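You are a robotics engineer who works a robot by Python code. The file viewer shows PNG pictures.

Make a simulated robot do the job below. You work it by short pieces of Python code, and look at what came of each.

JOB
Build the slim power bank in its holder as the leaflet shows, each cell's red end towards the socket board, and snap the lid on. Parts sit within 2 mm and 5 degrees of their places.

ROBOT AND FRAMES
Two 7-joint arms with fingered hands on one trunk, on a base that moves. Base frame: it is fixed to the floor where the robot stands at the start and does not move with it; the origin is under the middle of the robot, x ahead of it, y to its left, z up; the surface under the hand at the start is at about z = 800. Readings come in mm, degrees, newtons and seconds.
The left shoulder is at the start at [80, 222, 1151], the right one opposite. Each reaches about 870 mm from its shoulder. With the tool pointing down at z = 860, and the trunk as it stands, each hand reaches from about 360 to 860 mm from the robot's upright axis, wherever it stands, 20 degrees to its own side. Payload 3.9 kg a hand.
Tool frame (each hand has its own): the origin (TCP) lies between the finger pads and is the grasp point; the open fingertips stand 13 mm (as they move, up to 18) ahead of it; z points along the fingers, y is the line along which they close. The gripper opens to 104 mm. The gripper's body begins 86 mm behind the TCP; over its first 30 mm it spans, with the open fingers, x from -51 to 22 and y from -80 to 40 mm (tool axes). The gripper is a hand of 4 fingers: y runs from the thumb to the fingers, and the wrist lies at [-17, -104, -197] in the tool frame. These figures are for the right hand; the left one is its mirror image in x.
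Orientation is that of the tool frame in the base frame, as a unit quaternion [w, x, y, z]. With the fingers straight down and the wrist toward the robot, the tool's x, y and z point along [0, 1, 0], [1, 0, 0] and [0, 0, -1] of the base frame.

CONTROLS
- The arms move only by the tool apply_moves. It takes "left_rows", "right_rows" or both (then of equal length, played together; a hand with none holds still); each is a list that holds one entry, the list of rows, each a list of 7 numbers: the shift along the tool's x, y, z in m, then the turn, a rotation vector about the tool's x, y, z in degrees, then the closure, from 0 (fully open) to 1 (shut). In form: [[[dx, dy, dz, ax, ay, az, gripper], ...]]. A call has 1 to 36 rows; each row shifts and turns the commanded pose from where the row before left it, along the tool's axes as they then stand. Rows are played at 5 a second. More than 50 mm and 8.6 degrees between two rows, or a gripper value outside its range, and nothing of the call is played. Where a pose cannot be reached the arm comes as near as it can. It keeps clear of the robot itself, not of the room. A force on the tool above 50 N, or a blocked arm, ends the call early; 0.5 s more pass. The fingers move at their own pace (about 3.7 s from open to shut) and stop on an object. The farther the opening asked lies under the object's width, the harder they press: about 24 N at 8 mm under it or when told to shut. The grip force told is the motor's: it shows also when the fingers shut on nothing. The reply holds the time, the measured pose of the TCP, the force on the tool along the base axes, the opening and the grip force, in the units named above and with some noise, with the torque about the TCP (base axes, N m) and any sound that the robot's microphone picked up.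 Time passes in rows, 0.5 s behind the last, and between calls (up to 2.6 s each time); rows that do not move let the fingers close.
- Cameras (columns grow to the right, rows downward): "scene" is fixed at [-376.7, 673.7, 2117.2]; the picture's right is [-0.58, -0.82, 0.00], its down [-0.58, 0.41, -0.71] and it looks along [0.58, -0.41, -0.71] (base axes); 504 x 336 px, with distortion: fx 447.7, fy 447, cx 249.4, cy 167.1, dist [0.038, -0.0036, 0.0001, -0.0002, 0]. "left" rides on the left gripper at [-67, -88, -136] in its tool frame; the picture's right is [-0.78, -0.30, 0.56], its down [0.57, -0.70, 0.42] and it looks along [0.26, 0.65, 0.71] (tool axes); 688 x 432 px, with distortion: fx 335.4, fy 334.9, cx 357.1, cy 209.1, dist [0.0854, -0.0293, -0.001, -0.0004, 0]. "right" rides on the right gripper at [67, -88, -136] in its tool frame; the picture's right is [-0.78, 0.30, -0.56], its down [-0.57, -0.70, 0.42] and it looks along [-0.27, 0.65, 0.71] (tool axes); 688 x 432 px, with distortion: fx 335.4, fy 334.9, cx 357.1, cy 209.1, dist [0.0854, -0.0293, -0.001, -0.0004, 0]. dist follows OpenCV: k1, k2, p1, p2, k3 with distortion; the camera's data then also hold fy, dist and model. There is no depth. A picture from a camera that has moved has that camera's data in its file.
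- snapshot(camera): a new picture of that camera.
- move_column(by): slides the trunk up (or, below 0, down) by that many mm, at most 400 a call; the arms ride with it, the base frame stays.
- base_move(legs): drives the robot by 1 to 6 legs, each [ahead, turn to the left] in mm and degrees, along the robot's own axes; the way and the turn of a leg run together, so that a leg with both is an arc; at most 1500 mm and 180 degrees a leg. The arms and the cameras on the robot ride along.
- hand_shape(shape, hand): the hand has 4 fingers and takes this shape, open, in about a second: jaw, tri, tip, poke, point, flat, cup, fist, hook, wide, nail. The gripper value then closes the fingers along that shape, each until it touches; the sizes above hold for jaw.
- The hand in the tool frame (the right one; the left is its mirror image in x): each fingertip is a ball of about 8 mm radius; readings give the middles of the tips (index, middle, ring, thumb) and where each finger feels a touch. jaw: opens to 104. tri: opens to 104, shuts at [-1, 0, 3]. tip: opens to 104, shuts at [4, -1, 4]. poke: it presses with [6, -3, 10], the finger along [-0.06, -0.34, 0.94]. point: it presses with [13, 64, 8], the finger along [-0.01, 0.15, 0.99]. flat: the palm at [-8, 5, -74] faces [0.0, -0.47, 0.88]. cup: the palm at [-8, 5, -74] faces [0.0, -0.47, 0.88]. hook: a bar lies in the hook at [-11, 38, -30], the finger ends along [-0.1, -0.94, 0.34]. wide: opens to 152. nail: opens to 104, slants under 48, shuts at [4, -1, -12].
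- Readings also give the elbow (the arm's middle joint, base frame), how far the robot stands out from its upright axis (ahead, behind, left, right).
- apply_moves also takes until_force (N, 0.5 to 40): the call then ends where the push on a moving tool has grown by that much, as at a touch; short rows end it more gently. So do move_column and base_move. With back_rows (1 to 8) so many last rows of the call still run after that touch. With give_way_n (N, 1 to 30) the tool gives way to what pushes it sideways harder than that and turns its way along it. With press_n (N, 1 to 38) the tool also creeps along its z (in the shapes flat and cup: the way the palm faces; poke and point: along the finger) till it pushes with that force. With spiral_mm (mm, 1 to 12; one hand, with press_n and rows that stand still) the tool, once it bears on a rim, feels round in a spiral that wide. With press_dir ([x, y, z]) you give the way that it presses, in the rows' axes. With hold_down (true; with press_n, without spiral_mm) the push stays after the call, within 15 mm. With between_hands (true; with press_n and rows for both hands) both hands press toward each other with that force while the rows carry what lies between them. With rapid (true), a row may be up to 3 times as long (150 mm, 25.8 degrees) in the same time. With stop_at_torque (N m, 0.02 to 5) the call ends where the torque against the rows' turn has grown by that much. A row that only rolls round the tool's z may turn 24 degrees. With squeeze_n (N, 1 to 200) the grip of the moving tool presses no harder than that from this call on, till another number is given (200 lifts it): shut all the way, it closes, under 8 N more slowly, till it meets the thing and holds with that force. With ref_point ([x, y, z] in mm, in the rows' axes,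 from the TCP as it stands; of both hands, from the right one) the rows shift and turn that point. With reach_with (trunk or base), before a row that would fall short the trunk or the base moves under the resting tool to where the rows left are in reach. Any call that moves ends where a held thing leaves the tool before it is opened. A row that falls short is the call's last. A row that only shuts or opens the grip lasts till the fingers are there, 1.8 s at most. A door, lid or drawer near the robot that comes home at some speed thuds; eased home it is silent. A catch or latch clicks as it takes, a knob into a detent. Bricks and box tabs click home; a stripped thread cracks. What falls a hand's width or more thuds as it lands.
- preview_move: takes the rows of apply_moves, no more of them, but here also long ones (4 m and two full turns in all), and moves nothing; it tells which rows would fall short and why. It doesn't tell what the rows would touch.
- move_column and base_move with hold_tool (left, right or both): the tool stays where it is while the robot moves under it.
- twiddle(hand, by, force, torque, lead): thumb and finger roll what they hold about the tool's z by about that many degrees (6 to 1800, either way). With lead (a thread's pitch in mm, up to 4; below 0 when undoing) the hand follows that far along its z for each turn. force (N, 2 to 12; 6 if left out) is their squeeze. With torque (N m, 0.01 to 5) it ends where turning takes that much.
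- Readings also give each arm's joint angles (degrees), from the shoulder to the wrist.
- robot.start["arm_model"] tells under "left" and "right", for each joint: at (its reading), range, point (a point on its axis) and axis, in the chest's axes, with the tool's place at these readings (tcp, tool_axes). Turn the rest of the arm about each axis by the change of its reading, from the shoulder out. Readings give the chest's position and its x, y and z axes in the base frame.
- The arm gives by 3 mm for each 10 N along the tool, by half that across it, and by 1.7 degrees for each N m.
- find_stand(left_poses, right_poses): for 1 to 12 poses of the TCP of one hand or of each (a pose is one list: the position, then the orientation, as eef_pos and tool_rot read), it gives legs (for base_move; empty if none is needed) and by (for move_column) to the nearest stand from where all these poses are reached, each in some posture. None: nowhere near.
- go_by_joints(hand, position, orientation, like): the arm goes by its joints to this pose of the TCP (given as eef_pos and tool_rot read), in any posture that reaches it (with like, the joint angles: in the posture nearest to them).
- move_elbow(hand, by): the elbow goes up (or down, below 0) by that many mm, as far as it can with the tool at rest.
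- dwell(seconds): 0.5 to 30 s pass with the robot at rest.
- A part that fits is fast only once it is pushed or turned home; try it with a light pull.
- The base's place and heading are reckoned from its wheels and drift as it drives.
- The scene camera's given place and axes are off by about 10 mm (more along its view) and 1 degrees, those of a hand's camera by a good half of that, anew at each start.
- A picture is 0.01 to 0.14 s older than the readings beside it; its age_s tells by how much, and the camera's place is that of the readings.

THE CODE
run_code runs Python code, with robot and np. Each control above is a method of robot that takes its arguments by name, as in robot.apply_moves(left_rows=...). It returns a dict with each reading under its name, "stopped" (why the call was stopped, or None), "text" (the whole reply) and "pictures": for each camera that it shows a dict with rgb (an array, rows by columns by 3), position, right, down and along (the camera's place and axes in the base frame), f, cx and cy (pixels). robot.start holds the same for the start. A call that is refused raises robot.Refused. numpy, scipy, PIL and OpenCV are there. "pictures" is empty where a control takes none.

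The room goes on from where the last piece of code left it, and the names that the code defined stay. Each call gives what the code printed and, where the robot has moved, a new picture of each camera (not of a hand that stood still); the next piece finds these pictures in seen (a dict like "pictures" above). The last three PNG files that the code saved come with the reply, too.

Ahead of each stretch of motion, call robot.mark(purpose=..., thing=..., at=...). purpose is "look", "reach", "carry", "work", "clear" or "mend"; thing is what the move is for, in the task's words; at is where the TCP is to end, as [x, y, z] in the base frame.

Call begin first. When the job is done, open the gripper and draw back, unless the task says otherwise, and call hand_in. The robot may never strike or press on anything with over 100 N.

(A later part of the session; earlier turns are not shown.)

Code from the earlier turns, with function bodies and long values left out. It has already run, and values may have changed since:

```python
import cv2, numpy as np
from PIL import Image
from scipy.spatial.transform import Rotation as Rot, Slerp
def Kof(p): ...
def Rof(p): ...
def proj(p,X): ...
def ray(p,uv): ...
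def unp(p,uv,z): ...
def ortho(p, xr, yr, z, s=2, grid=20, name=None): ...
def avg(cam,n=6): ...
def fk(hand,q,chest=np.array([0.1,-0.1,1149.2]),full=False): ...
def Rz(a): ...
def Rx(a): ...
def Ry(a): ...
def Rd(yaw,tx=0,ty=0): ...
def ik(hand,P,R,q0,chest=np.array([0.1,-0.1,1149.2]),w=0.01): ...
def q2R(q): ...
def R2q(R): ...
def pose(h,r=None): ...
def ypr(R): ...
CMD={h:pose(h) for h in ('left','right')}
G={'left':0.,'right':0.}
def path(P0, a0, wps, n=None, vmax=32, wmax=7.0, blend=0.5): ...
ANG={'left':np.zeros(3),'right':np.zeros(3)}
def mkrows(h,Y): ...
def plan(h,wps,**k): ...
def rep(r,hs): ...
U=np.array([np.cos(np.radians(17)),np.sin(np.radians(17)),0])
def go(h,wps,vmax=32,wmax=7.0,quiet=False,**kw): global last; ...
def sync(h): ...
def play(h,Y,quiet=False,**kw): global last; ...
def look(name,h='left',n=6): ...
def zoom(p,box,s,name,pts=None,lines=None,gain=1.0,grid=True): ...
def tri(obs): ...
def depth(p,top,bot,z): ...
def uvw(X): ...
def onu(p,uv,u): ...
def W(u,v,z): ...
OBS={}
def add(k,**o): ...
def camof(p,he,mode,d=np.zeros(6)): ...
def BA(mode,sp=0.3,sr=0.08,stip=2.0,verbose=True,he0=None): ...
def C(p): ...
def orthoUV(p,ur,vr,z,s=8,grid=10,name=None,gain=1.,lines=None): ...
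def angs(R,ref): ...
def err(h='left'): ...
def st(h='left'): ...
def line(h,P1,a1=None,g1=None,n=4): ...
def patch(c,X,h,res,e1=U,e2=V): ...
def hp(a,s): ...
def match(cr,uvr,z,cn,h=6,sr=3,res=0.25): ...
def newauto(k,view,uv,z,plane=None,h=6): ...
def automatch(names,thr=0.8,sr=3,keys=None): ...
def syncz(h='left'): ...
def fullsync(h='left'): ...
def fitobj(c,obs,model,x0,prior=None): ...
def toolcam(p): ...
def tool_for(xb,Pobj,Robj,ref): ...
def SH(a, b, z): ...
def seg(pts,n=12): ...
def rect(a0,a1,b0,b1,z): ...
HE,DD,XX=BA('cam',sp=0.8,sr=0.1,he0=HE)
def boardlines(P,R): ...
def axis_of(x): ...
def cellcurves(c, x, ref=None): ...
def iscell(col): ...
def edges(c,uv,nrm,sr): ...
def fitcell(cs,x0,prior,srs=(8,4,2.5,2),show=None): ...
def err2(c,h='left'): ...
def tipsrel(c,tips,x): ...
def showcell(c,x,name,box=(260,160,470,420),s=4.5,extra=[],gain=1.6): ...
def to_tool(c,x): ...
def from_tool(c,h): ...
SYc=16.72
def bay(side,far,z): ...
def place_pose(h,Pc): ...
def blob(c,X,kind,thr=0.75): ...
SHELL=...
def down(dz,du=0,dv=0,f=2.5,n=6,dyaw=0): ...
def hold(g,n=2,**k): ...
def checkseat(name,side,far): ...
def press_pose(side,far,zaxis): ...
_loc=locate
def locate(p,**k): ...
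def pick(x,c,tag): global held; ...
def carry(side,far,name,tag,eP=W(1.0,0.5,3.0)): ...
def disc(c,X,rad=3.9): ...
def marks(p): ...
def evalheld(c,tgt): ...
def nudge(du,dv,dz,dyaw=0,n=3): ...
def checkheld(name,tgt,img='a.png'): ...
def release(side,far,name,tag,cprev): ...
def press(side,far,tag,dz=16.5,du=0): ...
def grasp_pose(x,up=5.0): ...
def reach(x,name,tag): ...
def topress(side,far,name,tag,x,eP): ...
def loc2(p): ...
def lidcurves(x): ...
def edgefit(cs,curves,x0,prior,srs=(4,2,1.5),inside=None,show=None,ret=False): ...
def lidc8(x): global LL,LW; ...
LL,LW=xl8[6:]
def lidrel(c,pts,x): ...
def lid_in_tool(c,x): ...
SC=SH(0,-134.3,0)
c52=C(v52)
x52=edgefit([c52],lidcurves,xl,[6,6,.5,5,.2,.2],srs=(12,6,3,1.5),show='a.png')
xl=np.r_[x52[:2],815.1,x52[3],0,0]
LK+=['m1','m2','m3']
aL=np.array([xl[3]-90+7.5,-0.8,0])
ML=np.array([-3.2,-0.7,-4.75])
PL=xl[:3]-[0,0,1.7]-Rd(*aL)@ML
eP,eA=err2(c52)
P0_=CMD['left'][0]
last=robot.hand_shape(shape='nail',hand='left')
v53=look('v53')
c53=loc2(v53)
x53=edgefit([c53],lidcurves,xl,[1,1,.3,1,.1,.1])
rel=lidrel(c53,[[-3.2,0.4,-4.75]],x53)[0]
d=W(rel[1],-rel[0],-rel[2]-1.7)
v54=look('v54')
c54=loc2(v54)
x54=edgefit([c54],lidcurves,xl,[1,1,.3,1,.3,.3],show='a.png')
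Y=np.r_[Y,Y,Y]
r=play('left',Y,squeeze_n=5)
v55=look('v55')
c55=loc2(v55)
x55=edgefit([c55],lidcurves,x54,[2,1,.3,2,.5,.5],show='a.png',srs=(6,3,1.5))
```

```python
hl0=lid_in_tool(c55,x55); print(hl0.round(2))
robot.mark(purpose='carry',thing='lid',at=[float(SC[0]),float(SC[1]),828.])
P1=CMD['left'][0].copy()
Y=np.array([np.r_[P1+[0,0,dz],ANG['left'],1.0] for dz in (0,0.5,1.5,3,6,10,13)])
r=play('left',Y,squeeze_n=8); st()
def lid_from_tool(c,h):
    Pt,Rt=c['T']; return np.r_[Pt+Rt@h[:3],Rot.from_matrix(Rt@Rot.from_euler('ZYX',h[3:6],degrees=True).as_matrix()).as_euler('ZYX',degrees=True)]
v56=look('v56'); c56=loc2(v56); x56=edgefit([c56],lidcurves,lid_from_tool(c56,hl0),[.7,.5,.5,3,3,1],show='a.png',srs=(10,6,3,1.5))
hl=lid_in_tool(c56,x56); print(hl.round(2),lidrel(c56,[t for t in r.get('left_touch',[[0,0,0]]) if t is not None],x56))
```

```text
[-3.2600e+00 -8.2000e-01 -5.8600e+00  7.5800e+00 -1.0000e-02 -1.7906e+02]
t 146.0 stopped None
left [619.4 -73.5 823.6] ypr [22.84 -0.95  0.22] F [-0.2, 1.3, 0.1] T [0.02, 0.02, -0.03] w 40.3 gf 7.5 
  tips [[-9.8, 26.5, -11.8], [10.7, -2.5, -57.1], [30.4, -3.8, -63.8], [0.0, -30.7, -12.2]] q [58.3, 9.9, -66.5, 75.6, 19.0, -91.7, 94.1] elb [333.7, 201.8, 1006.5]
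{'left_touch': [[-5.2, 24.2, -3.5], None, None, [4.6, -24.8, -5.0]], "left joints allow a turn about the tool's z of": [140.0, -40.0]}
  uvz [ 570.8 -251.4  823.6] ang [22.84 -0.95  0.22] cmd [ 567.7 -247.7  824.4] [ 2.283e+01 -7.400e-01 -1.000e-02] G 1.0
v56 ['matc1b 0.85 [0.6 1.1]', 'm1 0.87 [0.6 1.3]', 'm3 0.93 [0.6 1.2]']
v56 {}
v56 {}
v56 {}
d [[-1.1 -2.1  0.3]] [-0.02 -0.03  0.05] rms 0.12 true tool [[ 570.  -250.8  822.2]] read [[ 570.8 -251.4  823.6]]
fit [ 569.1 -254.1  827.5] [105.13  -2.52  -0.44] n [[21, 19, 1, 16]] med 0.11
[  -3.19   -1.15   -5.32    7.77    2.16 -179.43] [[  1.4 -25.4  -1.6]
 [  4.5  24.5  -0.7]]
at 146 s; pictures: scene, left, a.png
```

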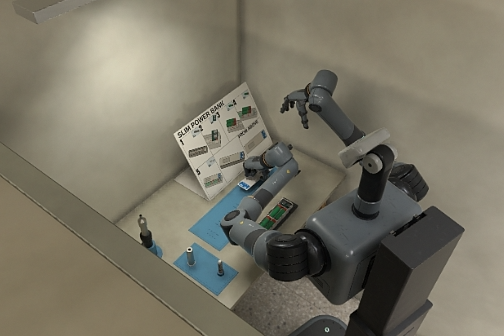

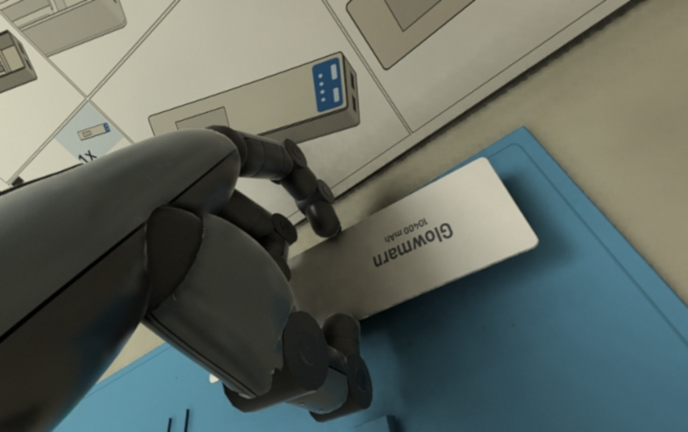

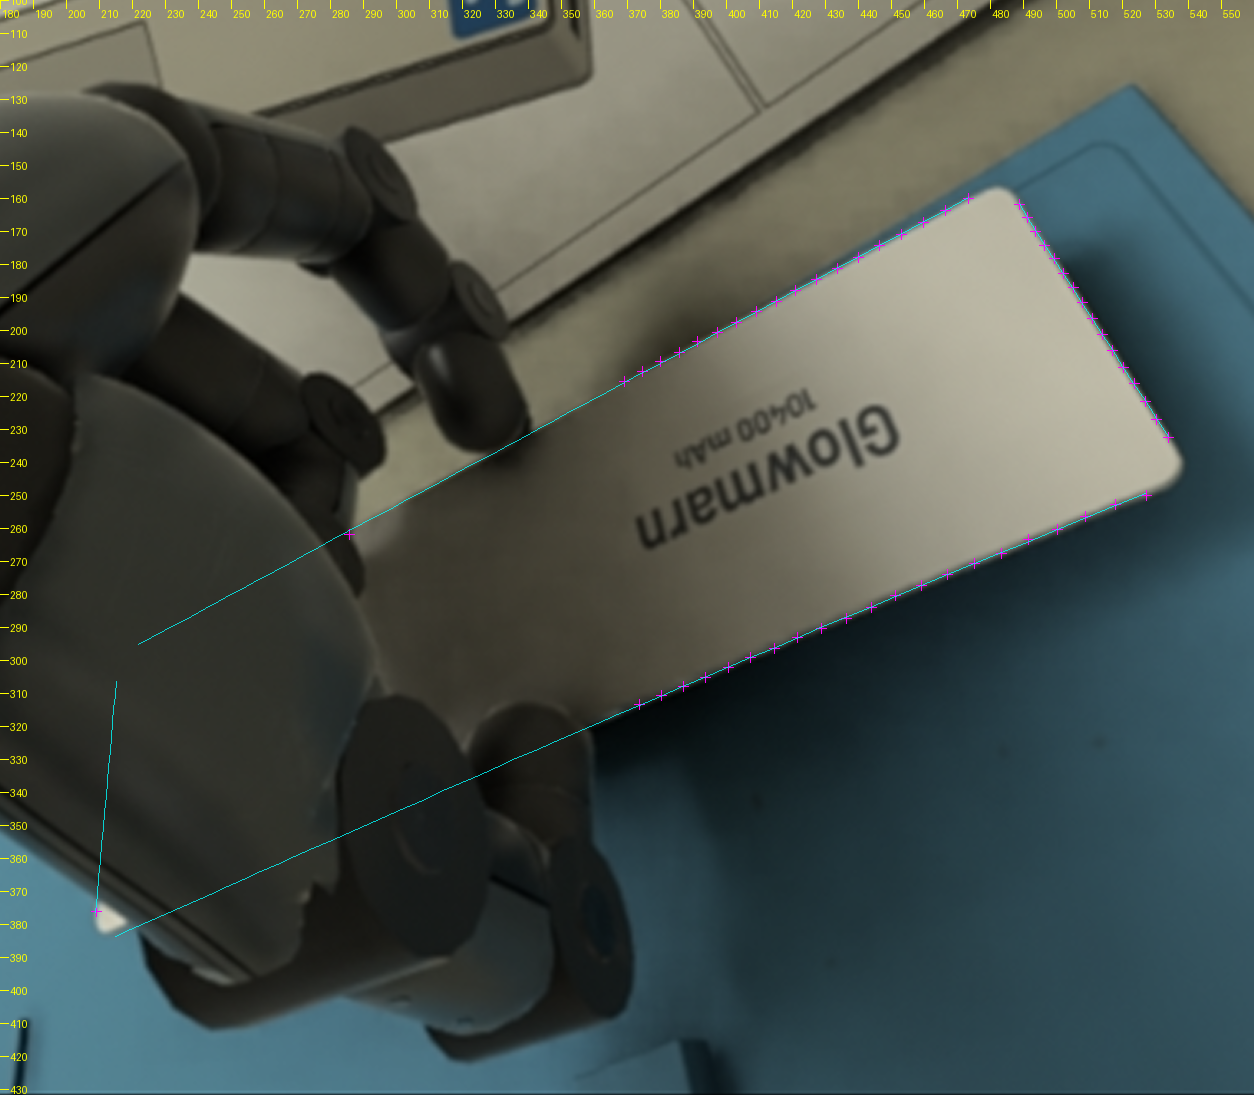

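```python
last=robot.dwell(seconds=1.5); rep(last,['left'])
v57=look('v57'); DD['v57']=DD['v56'].copy(); c57=C(v57); x57=edgefit([c57],lidcurves,lid_from_tool(c57,hl),[.7,.5,.5,3,3,1],srs=(6,3,1.5))
print(hl.round(2),lid_in_tool(c57,x57).round(2))
def shift(p,q,box):
    x0,y0,x1,y1=box; a=p['rgb'][y0:y1,x0:x1].mean(2).astype(np.float32); b=q['rgb'][y0:y1,x0:x1].mean(2).astype(np.float32)
    return cv2.findTransformECC(a,b,np.eye(2,3,dtype=np.float32),cv2.MOTION_TRANSLATION)[1][:,2].round(2)
print(shift(v56,v57,(515,222,550,258)),shift(v56,v57,(365,240,400,270)))
```

```text
t 147.5 stopped None
left [619.4 -73.6 823.5] ypr [22.84 -0.95  0.22] F [-0.2, 0.0, -0.8] T [0.01, 0.04, -0.01] w 40.3 gf 7.8 
  tips [[-9.8, 26.5, -11.8], [10.7, -2.5, -57.1], [30.4, -3.8, -63.8], [0.0, -30.7, -12.2]] q [58.3, 9.9, -66.5, 75.6, 18.9, -91.7, 94.1] elb [333.7, 201.8, 1006.5]
{'left_mean force': [-0.17, 0.08, -0.23], 'left_touch': [[-5.6, 24.3, -4.1], None, None, [3.6, -23.8, -5.2]], 'right_mean force': [-0.05, -0.23, -0.03]}
fit [ 569.2 -254.2  827.2] [105.19  -2.73  -0.73] n [[20, 19, 1, 16]] med 0.11
[  -3.19   -1.15   -5.32    7.77    2.16 -179.43] [  -3.24   -1.01   -5.09    7.68    2.38 -179.71]
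[-0.01  0.01] [ 0.01 -0.01]
at 148 s; pictures: scene
```

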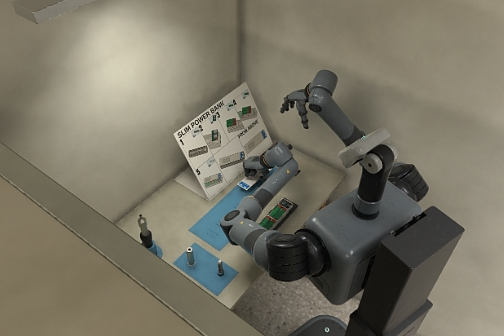

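```python
hl=(hl+lid_in_tool(c57,x57))/2
Pp,ap=tool_for(hl,SC+[0,0,848],Rz(SYc-90),-156); print(uvw(Pp),ap)
P0_=CMD['left'][0]; eP=W(0.2,0.2,2.6); a0=ANG['left']
wps=[(P0_+W(-8,3,30),a0,1,2),(W(505,-210,866),a0+[-38,0,0],1),(Pp+eP+[0,0,22],ap+[22,0,0],1),(Pp+eP+[0,0,12],ap,1),(Pp+eP,ap,1,1.5)]
Y=plan('left',wps,wmax=7); print(len(Y),robot.preview_move(left_rows=[mkrows('left',Y)])['text'])
um=[ (y[:3]+(np.array([[86,24,0],[86,-24,0],[-86,24,0],[-86,-24,0]])@Rot.from_euler('ZYX',hl[3:],degrees=True).as_matrix().T+hl[:3])@Rd(*y[3:6]).T) for y in Y]
print('max u',max((m@U).max() for m in um).round(),'min z',[int(m[:,2].min()) for m in um[::3]])
if len(Y)<=36 and max((m@U).max() for m in um)<630:
    r=play('left',Y); st()
    v58=look('v58'); DD['v58']=np.r_[(v58['tool'][0]-C(v58)['T'][0])*0.5,0,0,0]; c58=C(v58)
    x58=edgefit([c58],lidcurves,lid_from_tool(c58,hl),[.7,.5,.5,3,3,1],srs=(6,3,1.5)); print(lid_in_tool(c58,x58).round(2))
    zoom(c58,(170,110,620,432),2.8,'a.png',lines=[proj(c58,L) for L in SHELL[1:2]]+[(proj(c58,k),1) for k in lidcurves(x58)],pts=proj(c58,[XX['screwL'],XX['plateA']]))
```

```text
[[ 392.5 -137.4  842.7]] [-1.55560285e+02 -1.21681966e-01 -2.30859475e+00]
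31 every row is in reach
left fingertips at the last pose, as now bent (base frame): [[390.0, -20.0, 856.0], [425.0, -29.0, 900.0], [435.0, -46.0, 906.0], [446.0, -6.0, 855.0]]
max u 593.0 min z [829, 858, 864, 867, 868, 869, 870, 871, 872, 863, 850]
t 154.1 stopped None
left [419.6 -17.7 844.1] ypr [-1.5541e+02 -5.0000e-02 -2.8300e+00] F [-1.1, -0.4, -1.0] T [0.04, 0.02, 0.03] w 40.7 gf 7.5 
  tips [[-9.8, 27.0, -11.3], [10.7, -2.5, -57.1], [30.4, -3.8, -63.8], [-1.0, -29.8, -12.8]] q [64.5, 33.8, -64.9, 98.1, 109.0, -89.6, -80.7] elb [348.4, 306.0, 1068.0]
{'left_touch': [[-4.6, 23.9, -3.9], None, None, [3.8, -22.8, -5.1]], "left joints allow a turn about the tool's z of": [120.0, -170.0]}
  uvz [ 396.1 -139.6  844.1] ang [-1.5541e+02 -5.0000e-02 -2.8300e+00] cmd [ 392.7 -137.2  845.3] [-1.5556e+02 -1.2000e-01 -2.3100e+00] G 1.0
fit [ 396.2 -136.3  849.3] [-72.91  -0.36   0.13] n [[25, 25, 1, 16]] med 0.12
[  -3.72   -0.65   -5.21    7.47    2.96 -179.53]
at 154 s; pictures: scene, left, a.png
```

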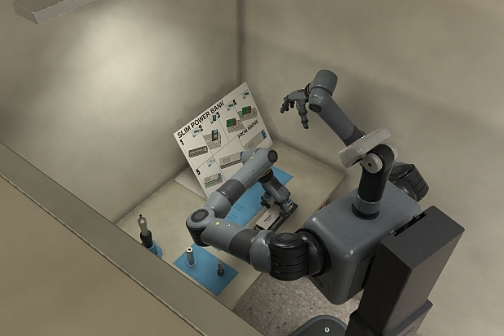

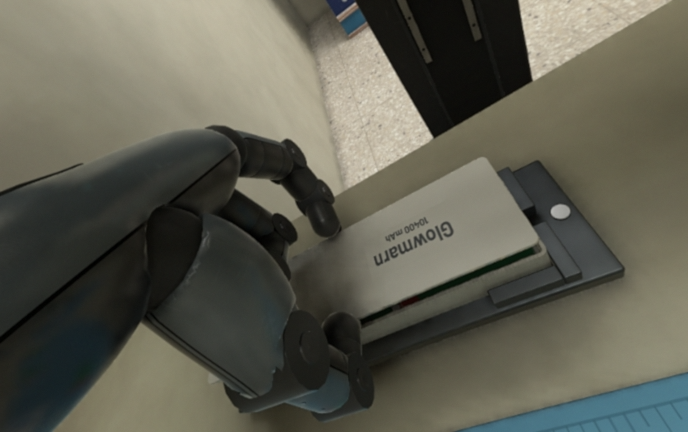

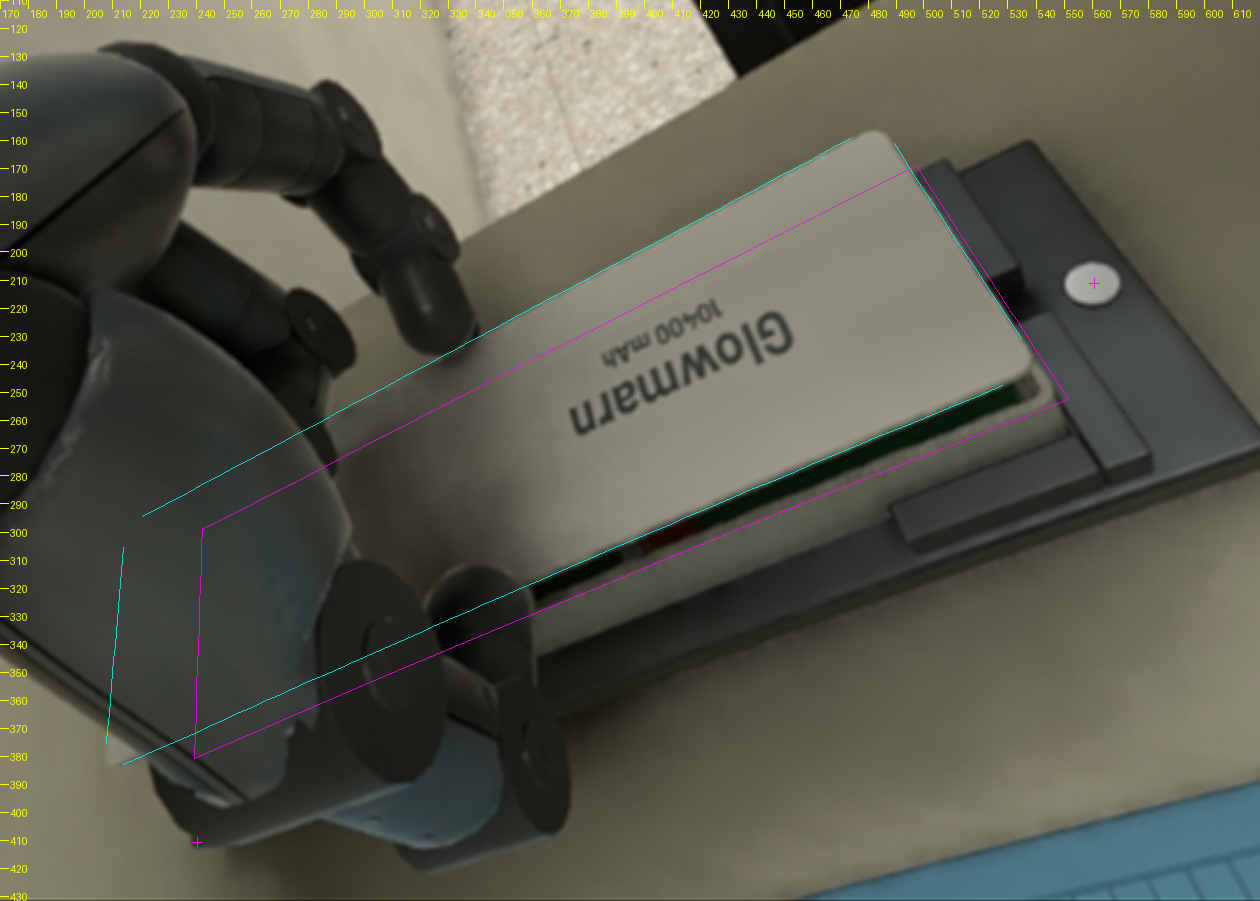

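```python
print(CMD,ANG,G)
print({k:np.round(uvw(v),1) for k,v in XX.items()})
```

```text
{'left': (array([415.65821528, -16.41010885, 845.26771116]), array([[ 0.41332189, -0.91039504, -0.01859785],
       [-0.90969358, -0.41373465,  0.03579436],
       [-0.04028159,  0.00212375, -0.99918611]])), 'right': (array([ 567.5, -210. , 1092.9]), array([[ 1.00030109e-06,  9.99999000e-01,  1.41442574e-03],
       [ 9.99999000e-01,  1.00030109e-06, -1.41442574e-03],
       [-1.41442574e-03,  1.41442574e-03, -9.99997999e-01]]))} {'left': array([-1.55560285e+02, -1.21681966e-01, -2.30859475e+00]), 'right': array([0., 0., 0.])} {'left': 1.0, 'right': 0.0}
{'dot1': array([[ 583. , -188.6,  815.3]]), 'dot2': array([[ 576.1, -188.5,  815.3]]), 'dot3': array([[ 569.2, -188.5,  815.3]]), 'dot4': array([[ 562.4, -188.4,  815.3]]), 'bar1': array([[ 582.4, -177.6,  815.3]]), 'bar2': array([[ 562.9, -177.5,  815.3]]), 'speck': array([[579.5, -93.3, 802.4]]), 'speck2': array([[548.5, -64.6, 802.5]]), 'rail1': array([[ 511.3, -109.7,  804.7]]), 'rail2': array([[511.3, -92.6, 805. ]]), 'rail3': array([[511.7, -58.4, 804.4]]), 'rail4': array([[511.8, -41. , 804.4]]), 'leaf': array([[ 644.8, -164.8,  810.3]]), 'speck3': array([[ 535.5, -269.9,  802.5]]), 'matc1': array([[ 611.4, -364.6,  802.4]]), 'sA1': array([[ 510.9, -228.6,  819.3]]), 'sA2': array([[ 496.8, -228.5,  819.7]]), 'sA3': array([[ 497.1, -241.6,  819.3]]), 'sA4': array([[ 510.5, -241.3,  819.5]]), 'sB1': array([[ 510. , -248.6,  820.3]]), 'sB2': array([[ 496.5, -248.8,  819.9]]), 'sB3': array([[ 497.2, -261.6,  819.3]]), 'sB4': array([[ 510.8, -261.5,  819.4]]), 'chip': array([[ 490.5, -245.1,  816.9]]), 'smd1': array([[ 491.1, -226.6,  813.6]]), 'smd2': array([[ 492.3, -232. ,  813.7]]), 'smd3': array([[ 490. , -263.9,  814.2]]),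 'smd4': array([[ 490.2, -251.5,  813.8]]), 'matc1b': array([[ 607.7, -361.2,  802.4]]), 'tickend': array([[ 471.9, -347.7,  802.4]]), 'G': array([[ 568.5, -310.4,  815.3]]), 'arn': array([[ 568.7, -282. ,  815.3]]), 'sp4': array([[ 467.3, -298.2,  802.4]]), 'lidc': array([[ 550.7, -339. ,  815.4]]), 'screwR': array([[ 392.4, -236. ,  810.3]]), 'plateA': array([[ 425.6, -242.5,  808.2]]), 'pkfloor': array([[ 414., -218.,  812.]]), 'div1': array([[ 414.1, -190.7,  825. ]]), 'div2': array([[ 414.2, -188. ,  825.2]]), 'b2sA1': array([[ 470.3, -238.4,  812.1]]), 'b2sA2': array([[ 456.7, -234.9,  810.7]]), 'b2sA3': array([[ 453.5, -247.6,  810.4]]), 'b2sA4': array([[ 466.7, -250.8,  812.3]]), 'b2sB1': array([[ 465.1, -257.4,  811.9]]), 'b2sB2': array([[ 451.9, -254.2,  810.2]]), 'b2sB3': array([[ 448.7, -266.8,  809.8]]), 'b2sB4': array([[ 462.1, -270.4,  811.3]]), 'b2FL': array([[ 470.4, -233. ,  807.7]]), 'b2RL': array([[ 446.4, -227.6,  803.3]]), 'b2RR': array([[ 436. , -268.2,  803.1]]), 'b2chip': array([[ 445.9, -248.9,  808.2]]), 'b2smd1': array([[ 451.2, -231.5,  804.8]]), 'b2smd2': array([[ 451.8, -237.3,  804.5]]), 'b2smd3': array([[ 442.4, -267.6,  803.9]]), 'plateB': array([[ 359.7, -242. ,  809.1]]), 'pkfloorB': array([[ 371.2, -218.5,  810.5]]), 'plusNF': array([[ 403.9, -172. ,  811.1]]), 'plusNN': array([[ 381.6, -172. ,  811.1]]), 'nubNF': array([[ 403.8, -181.3,  811.1]]), 'nubNN': array([[ 381.5, -181.3,  811.1]]), 'rib1': array([[ 394.1, -187.6,  820.5]]), 'rib2': array([[ 391.4, -187.5,  820.6]]), 'inA': array([[ 414.6, -219.2,  828.3]]), 'inB': array([[ 370.6, -218.2,  830.5]]), 'plusFF': array([[ 404.2, -102.2,  811.1]]), 'plusFN': array([[ 382. , -102.1,  811.1]]), 'minNF': array([[ 404. , -135.9,  811.1]]), 'minNN': array([[ 381.7, -135.7,  811.1]]), 'minFN':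 array([[382.1, -66.1, 811.1]]), 'minFF': array([[404.4, -66.3, 811.1]]), 'screwL': array([[393.7, -32.7, 810. ]]), 'm1': array([[ 527.3, -312.9,  802.5]]), 'm2': array([[ 530.2, -301.5,  802.5]]), 'm3': array([[ 606.9, -360.8,  802.5]])}
at 154 s; pictures: none, as the robot has not moved
```

```python
print([ (len(k), uvw(k).min(0).round(1), uvw(k).max(0).round(1)) for k in SHELL])
Image.fromarray(v58['rgb']).resize((1376,864),Image.BICUBIC).save('a.png')
zoom(c58,(180,100,560,432),3.3,'b.png',lines=[(proj(c58,k),1) for k in lidcurves(x58)]+[(proj(c58,SHELL[1]),0)],pts=proj(c58,np.array([XX['screwL'],XX['screwR'],XX['plateA'],XX['plateB']])),gain=1.4)
```

```text
[(48, array([ 370.6, -218.6,  830. ]), array([415.8, -49.9, 830. ])), (48, array([ 368.4, -221. ,  830. ]), array([418. , -47.6, 830. ])), (48, array([ 370.8, -190.7,  825. ]), array([ 414.9, -187.7,  825. ])), (48, array([ 371.3, -121.6,  825. ]), array([ 415.3, -117.9,  825. ]))]
at 154 s; pictures: a.png, b.png
```

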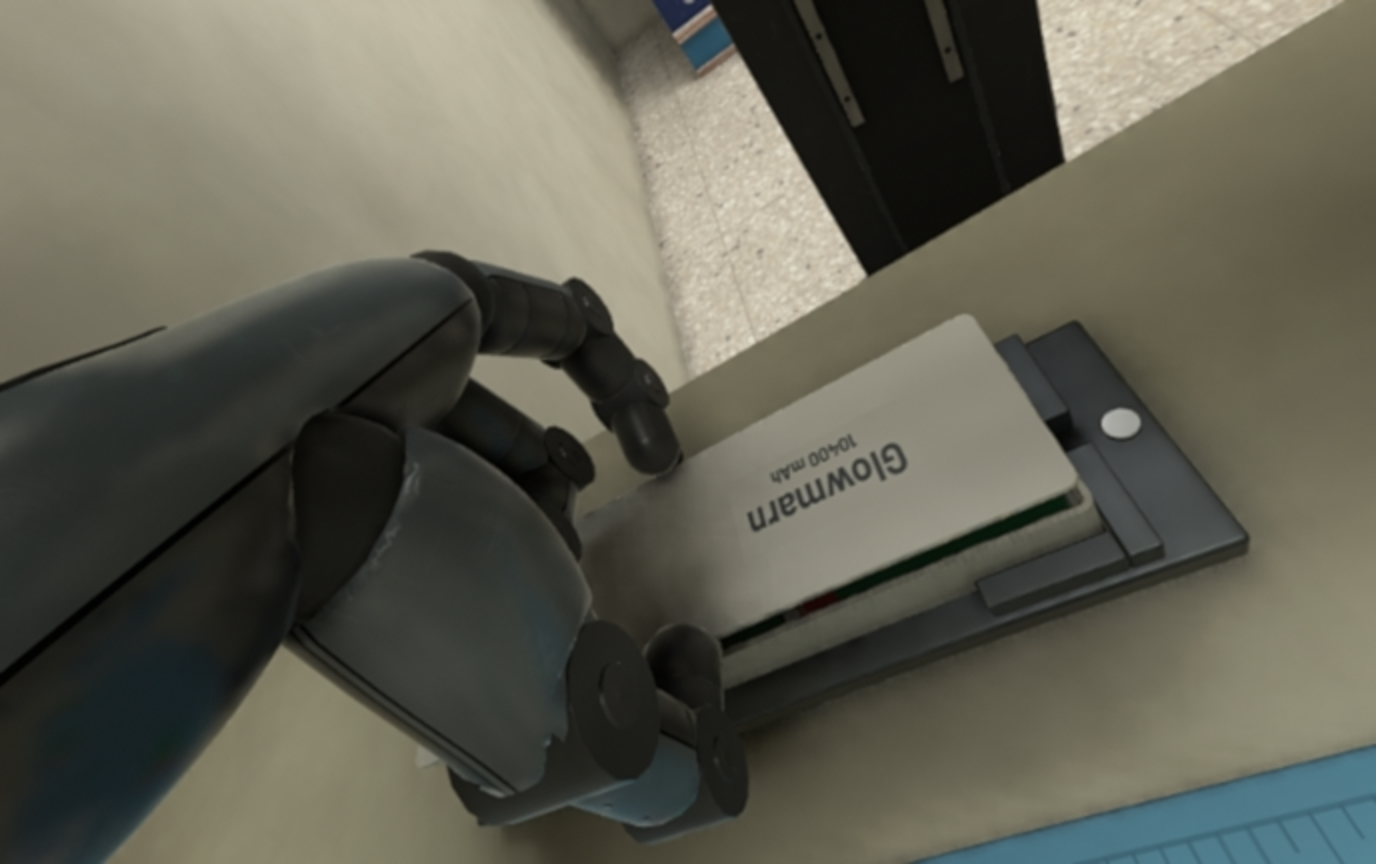

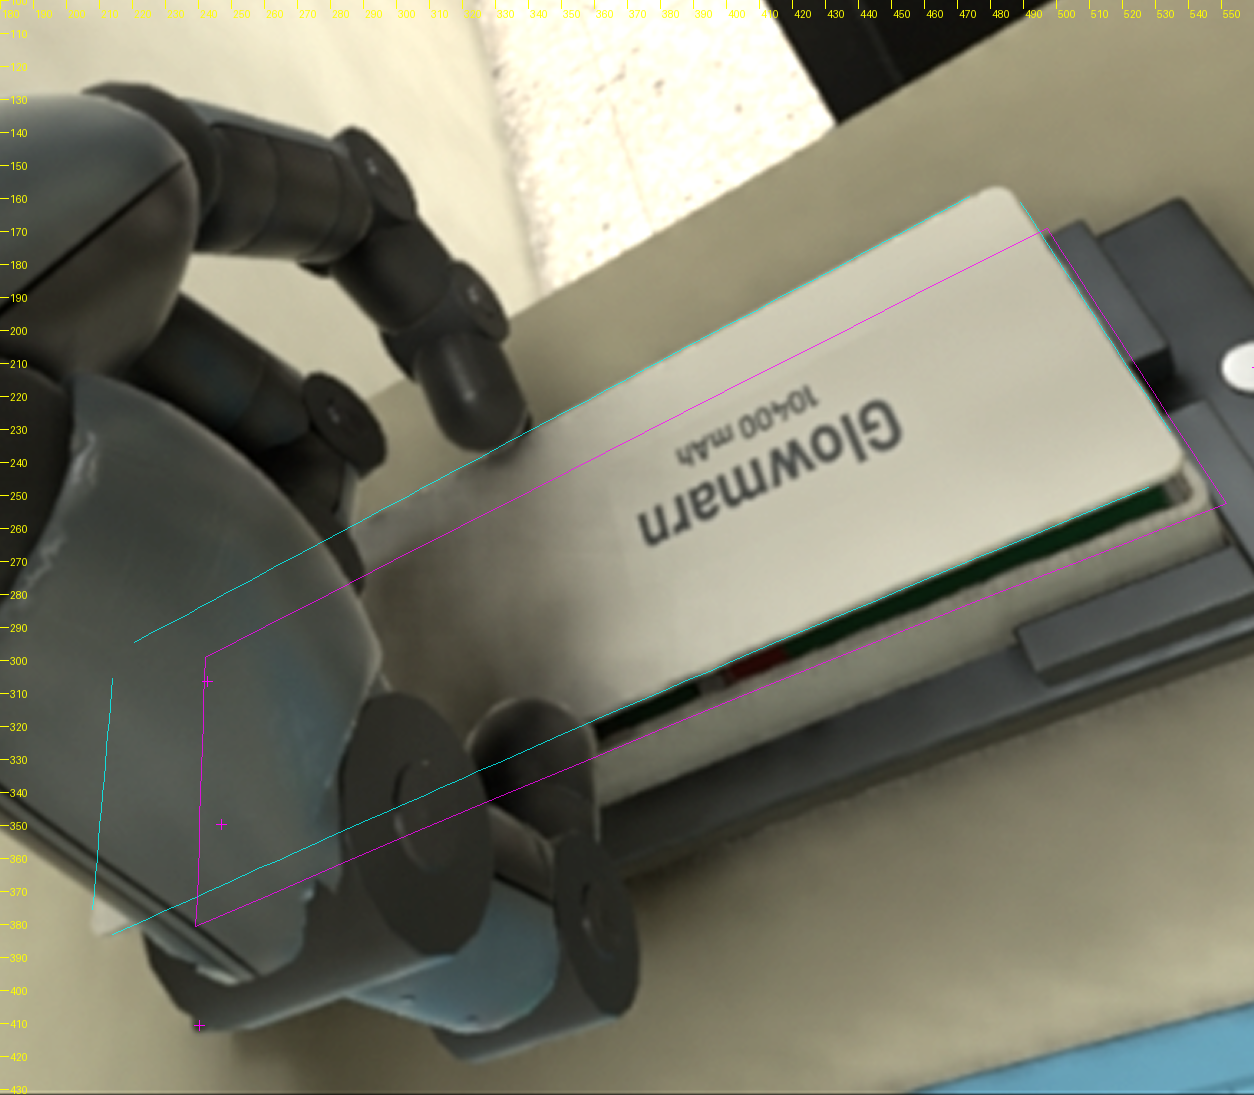

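```python
print(DD.get('v58'), v58['name'])
print(proj(c58,XX['screwL']))
c58b=_loc(v58)
print(proj(c58b,XX['screwL']), OBS['screwL'].get(v58['name']))
zoom(c58b,(440,140,640,320),6,'a.png',lines=[(proj(c58b,SHELL[1]),0),(proj(c58b,SHELL[0]),2)],pts=proj(c58b,np.array([XX['screwL']])),gain=1.5)
zoom(c58b,(440,140,640,320),6,'b.png',gain=1.5)
zoom(c58b,(340,260,480,380),8,'c.png',lines=[(proj(c58b,SHELL[1]),0),(proj(c58b,SHELL[0]),2)],gain=2)
```

```text
[0.04242225 0.23142844 0.15686772 0.         0.         0.        ] v58
[[561.02635342 211.22425957]]
screwL [559.6 211. ] v58 {}
d [[ 0.4  0.6 -0.1]] [ 0. -0. -0.] rms 0.01 true tool [[ 396.3 -139.4  843.7]] read [[ 396.1 -139.6  844.1]]
[[559.65938028 210.96309121]] (np.float64(559.6475560509191), np.float64(210.96241878057538))
at 154 s; pictures: a.png, b.png, c.png
```

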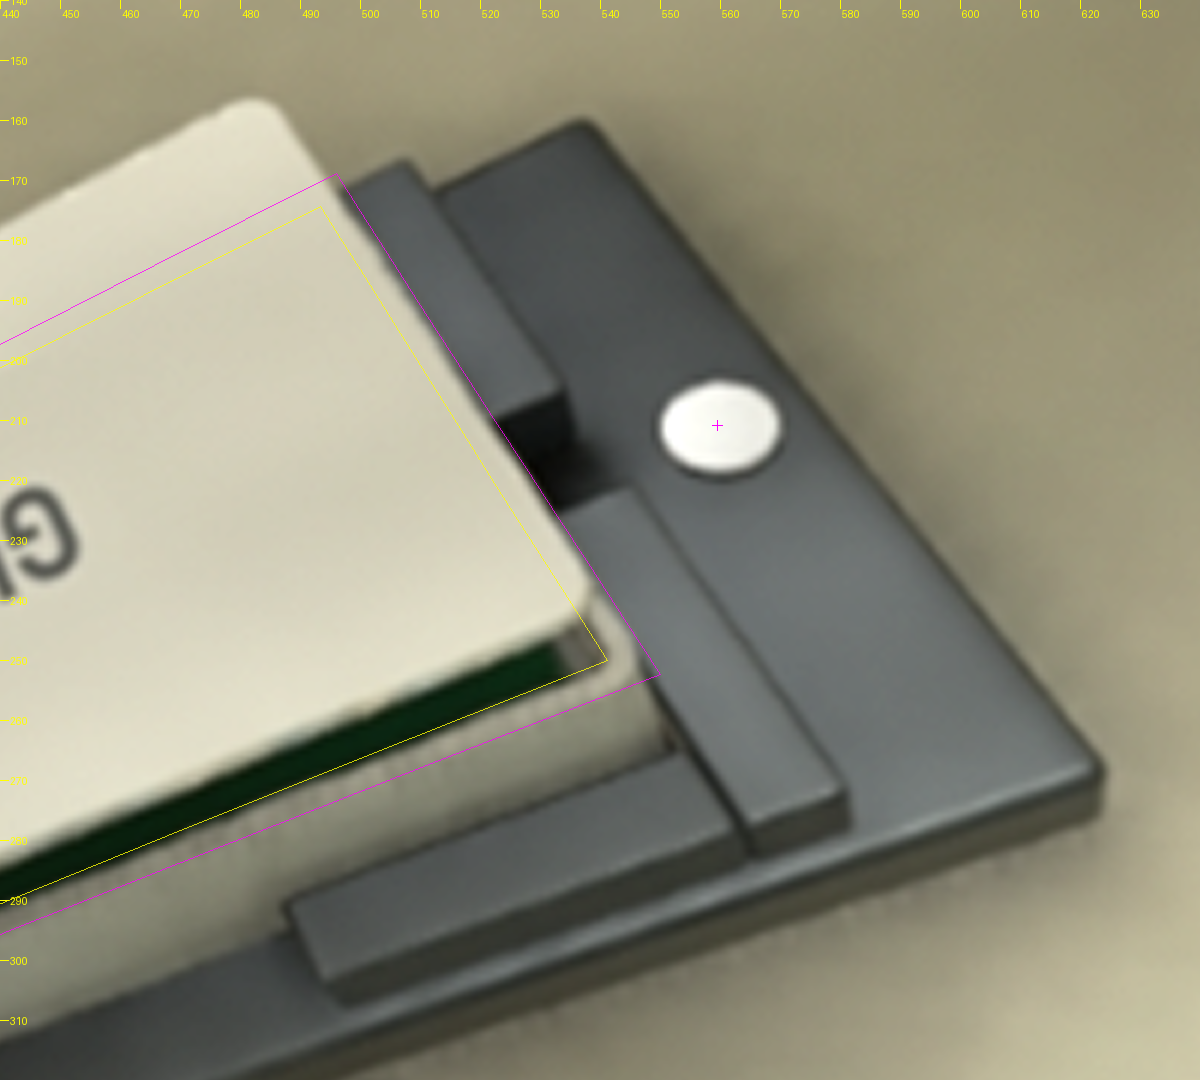

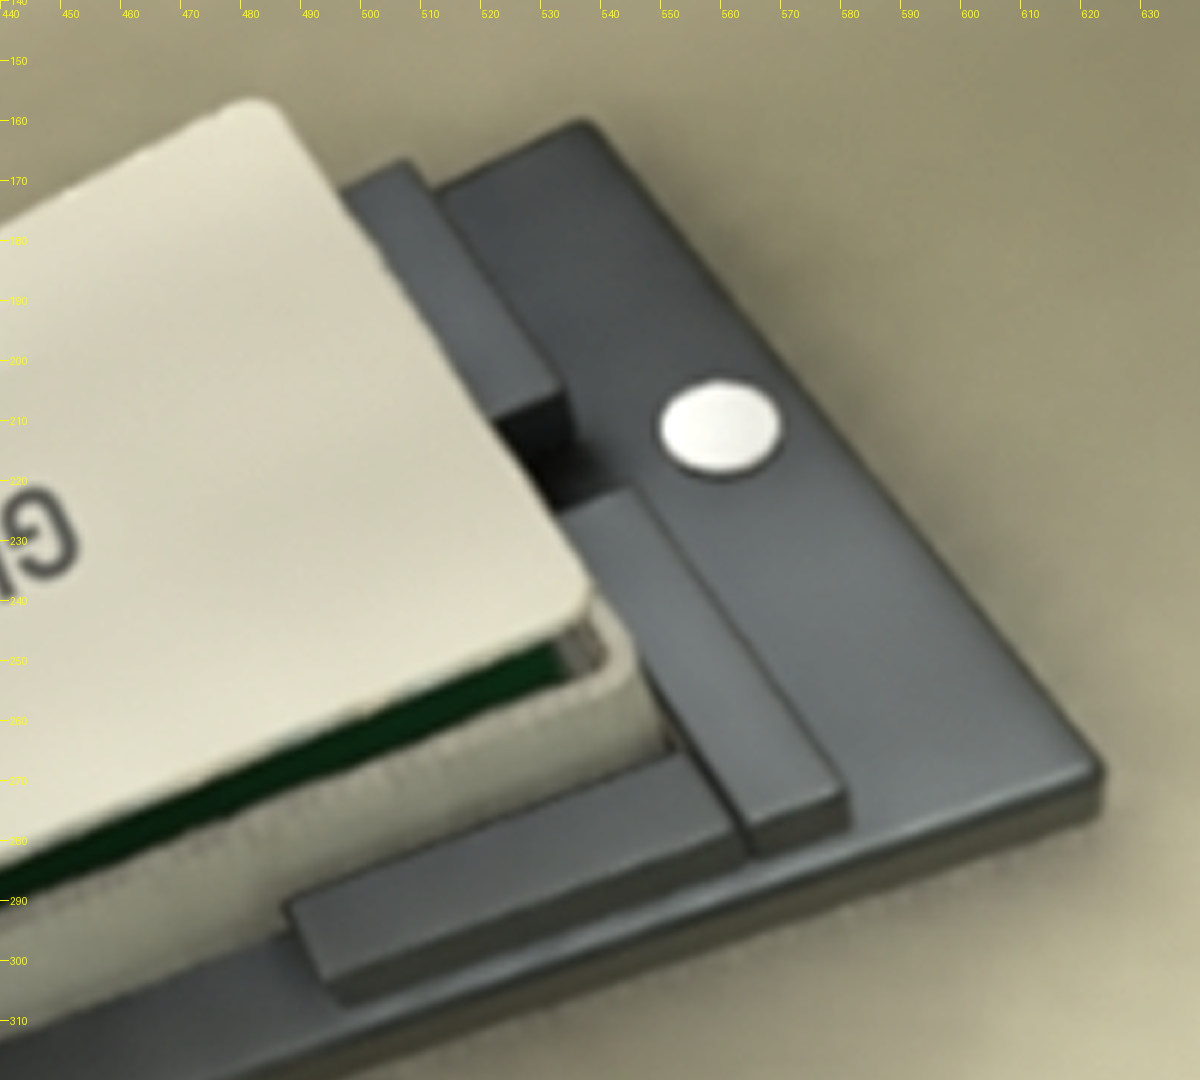

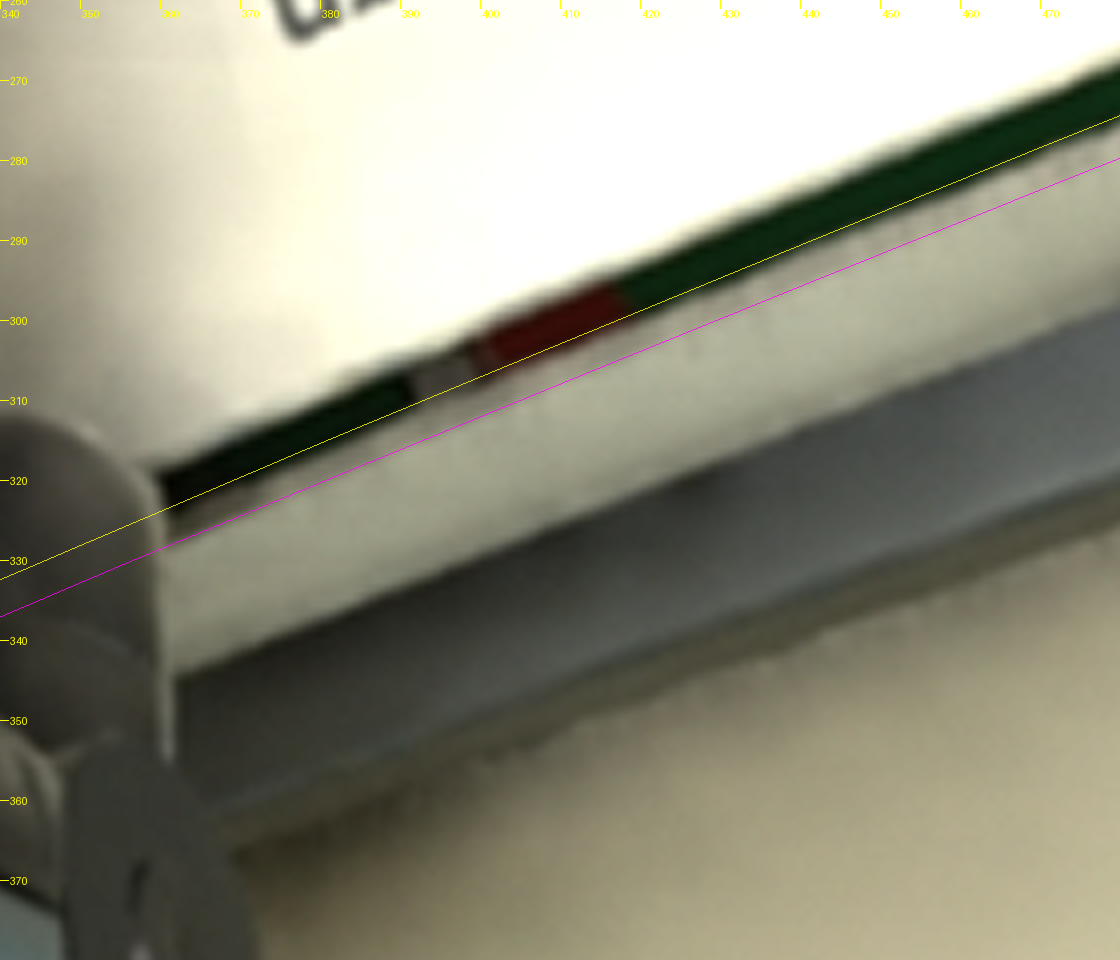

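```python
x58b=edgefit([c58b],lidcurves,lid_from_tool(c58b,lid_in_tool(c58,x58)),[2,2,1,1,1,1])
h58=lid_in_tool(c58b,x58b); print(h58.round(2), SC, LL, LW)
d=np.array([393.2,-134.3])-uvw(x58b[:3])[0][:2]; dy=SYc-90-x58b[3]; print(d,dy)
robot.mark(purpose='carry',thing='lid',at=[float(a) for a in W(393.2,-137.6,829)])
r=nudge(d[0],d[1],-9,dy,n=4)
v59=look('v59'); c59=_loc(v59)
x59=edgefit([c59],lidcurves,lid_from_tool(c59,h58),[2,2,1,1,1,1],show='a.png'); print(lid_in_tool(c59,x59).round(2))
zoom(c59,(440,140,640,320),6,'b.png',lines=[(proj(c59,SHELL[1]),0),(proj(c59,SHELL[0]),2)],pts=proj(c59,np.array([XX['screwL']])),gain=1.5)
```

```text
fit [ 396.4 -135.8  849. ] [-7.288e+01 -4.300e-01  4.000e-02] n [[25, 25, 1, 16]] med 0.12
[  -3.74   -0.61   -5.14    7.44    3.03 -179.62] [415.27522787 -13.47402449   0.        ] 171.9213525985101 48.38602211209659
[-3.2  1.5] -0.39763431594793985
t 155.3 stopped None
left [416.8 -16.7 835.3] ypr [-1.5608e+02  6.0000e-02 -2.6400e+00] F [-0.4, 0.1, 0.0] T [0.0, 0.03, -0.02] w 40.7 gf 8.8 
  tips [[-9.8, 27.0, -11.3], [10.7, -2.5, -57.1], [30.4, -3.8, -63.8], [-1.0, -29.8, -12.8]] q [63.7, 33.8, -65.6, 98.5, 108.2, -89.2, -81.3] elb [347.1, 304.2, 1065.9]
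{'left_touch': [[-4.6, 24.4, -3.8], None, None, [4.3, -22.2, -5.3]], "left joints allow a turn about the tool's z of": [120.0, -170.0]}
  uvz [ 393.7 -137.8  835.3] ang [-1.5608e+02  6.0000e-02 -2.6400e+00] cmd [ 389.5 -135.7  836.3] [-1.5596e+02 -1.2000e-01 -2.3100e+00] G 1.0
screwL [555.5 208.5] v59 {}
d [[-0.3  0.4  0.2]] [0. 0. 0.] rms 0.01 true tool [[ 392.7 -137.2  834.6]] read [[ 393.7 -137.8  835.3]]
fit [ 392.7 -133.7  839.7] [-73.51  -0.37   0.18] n [[25, 25, 1, 16]] med 0.1
[  -3.73   -0.39   -4.97    7.44    3.09 -179.51]
at 155 s; pictures: scene, left, a.png, b.png
```

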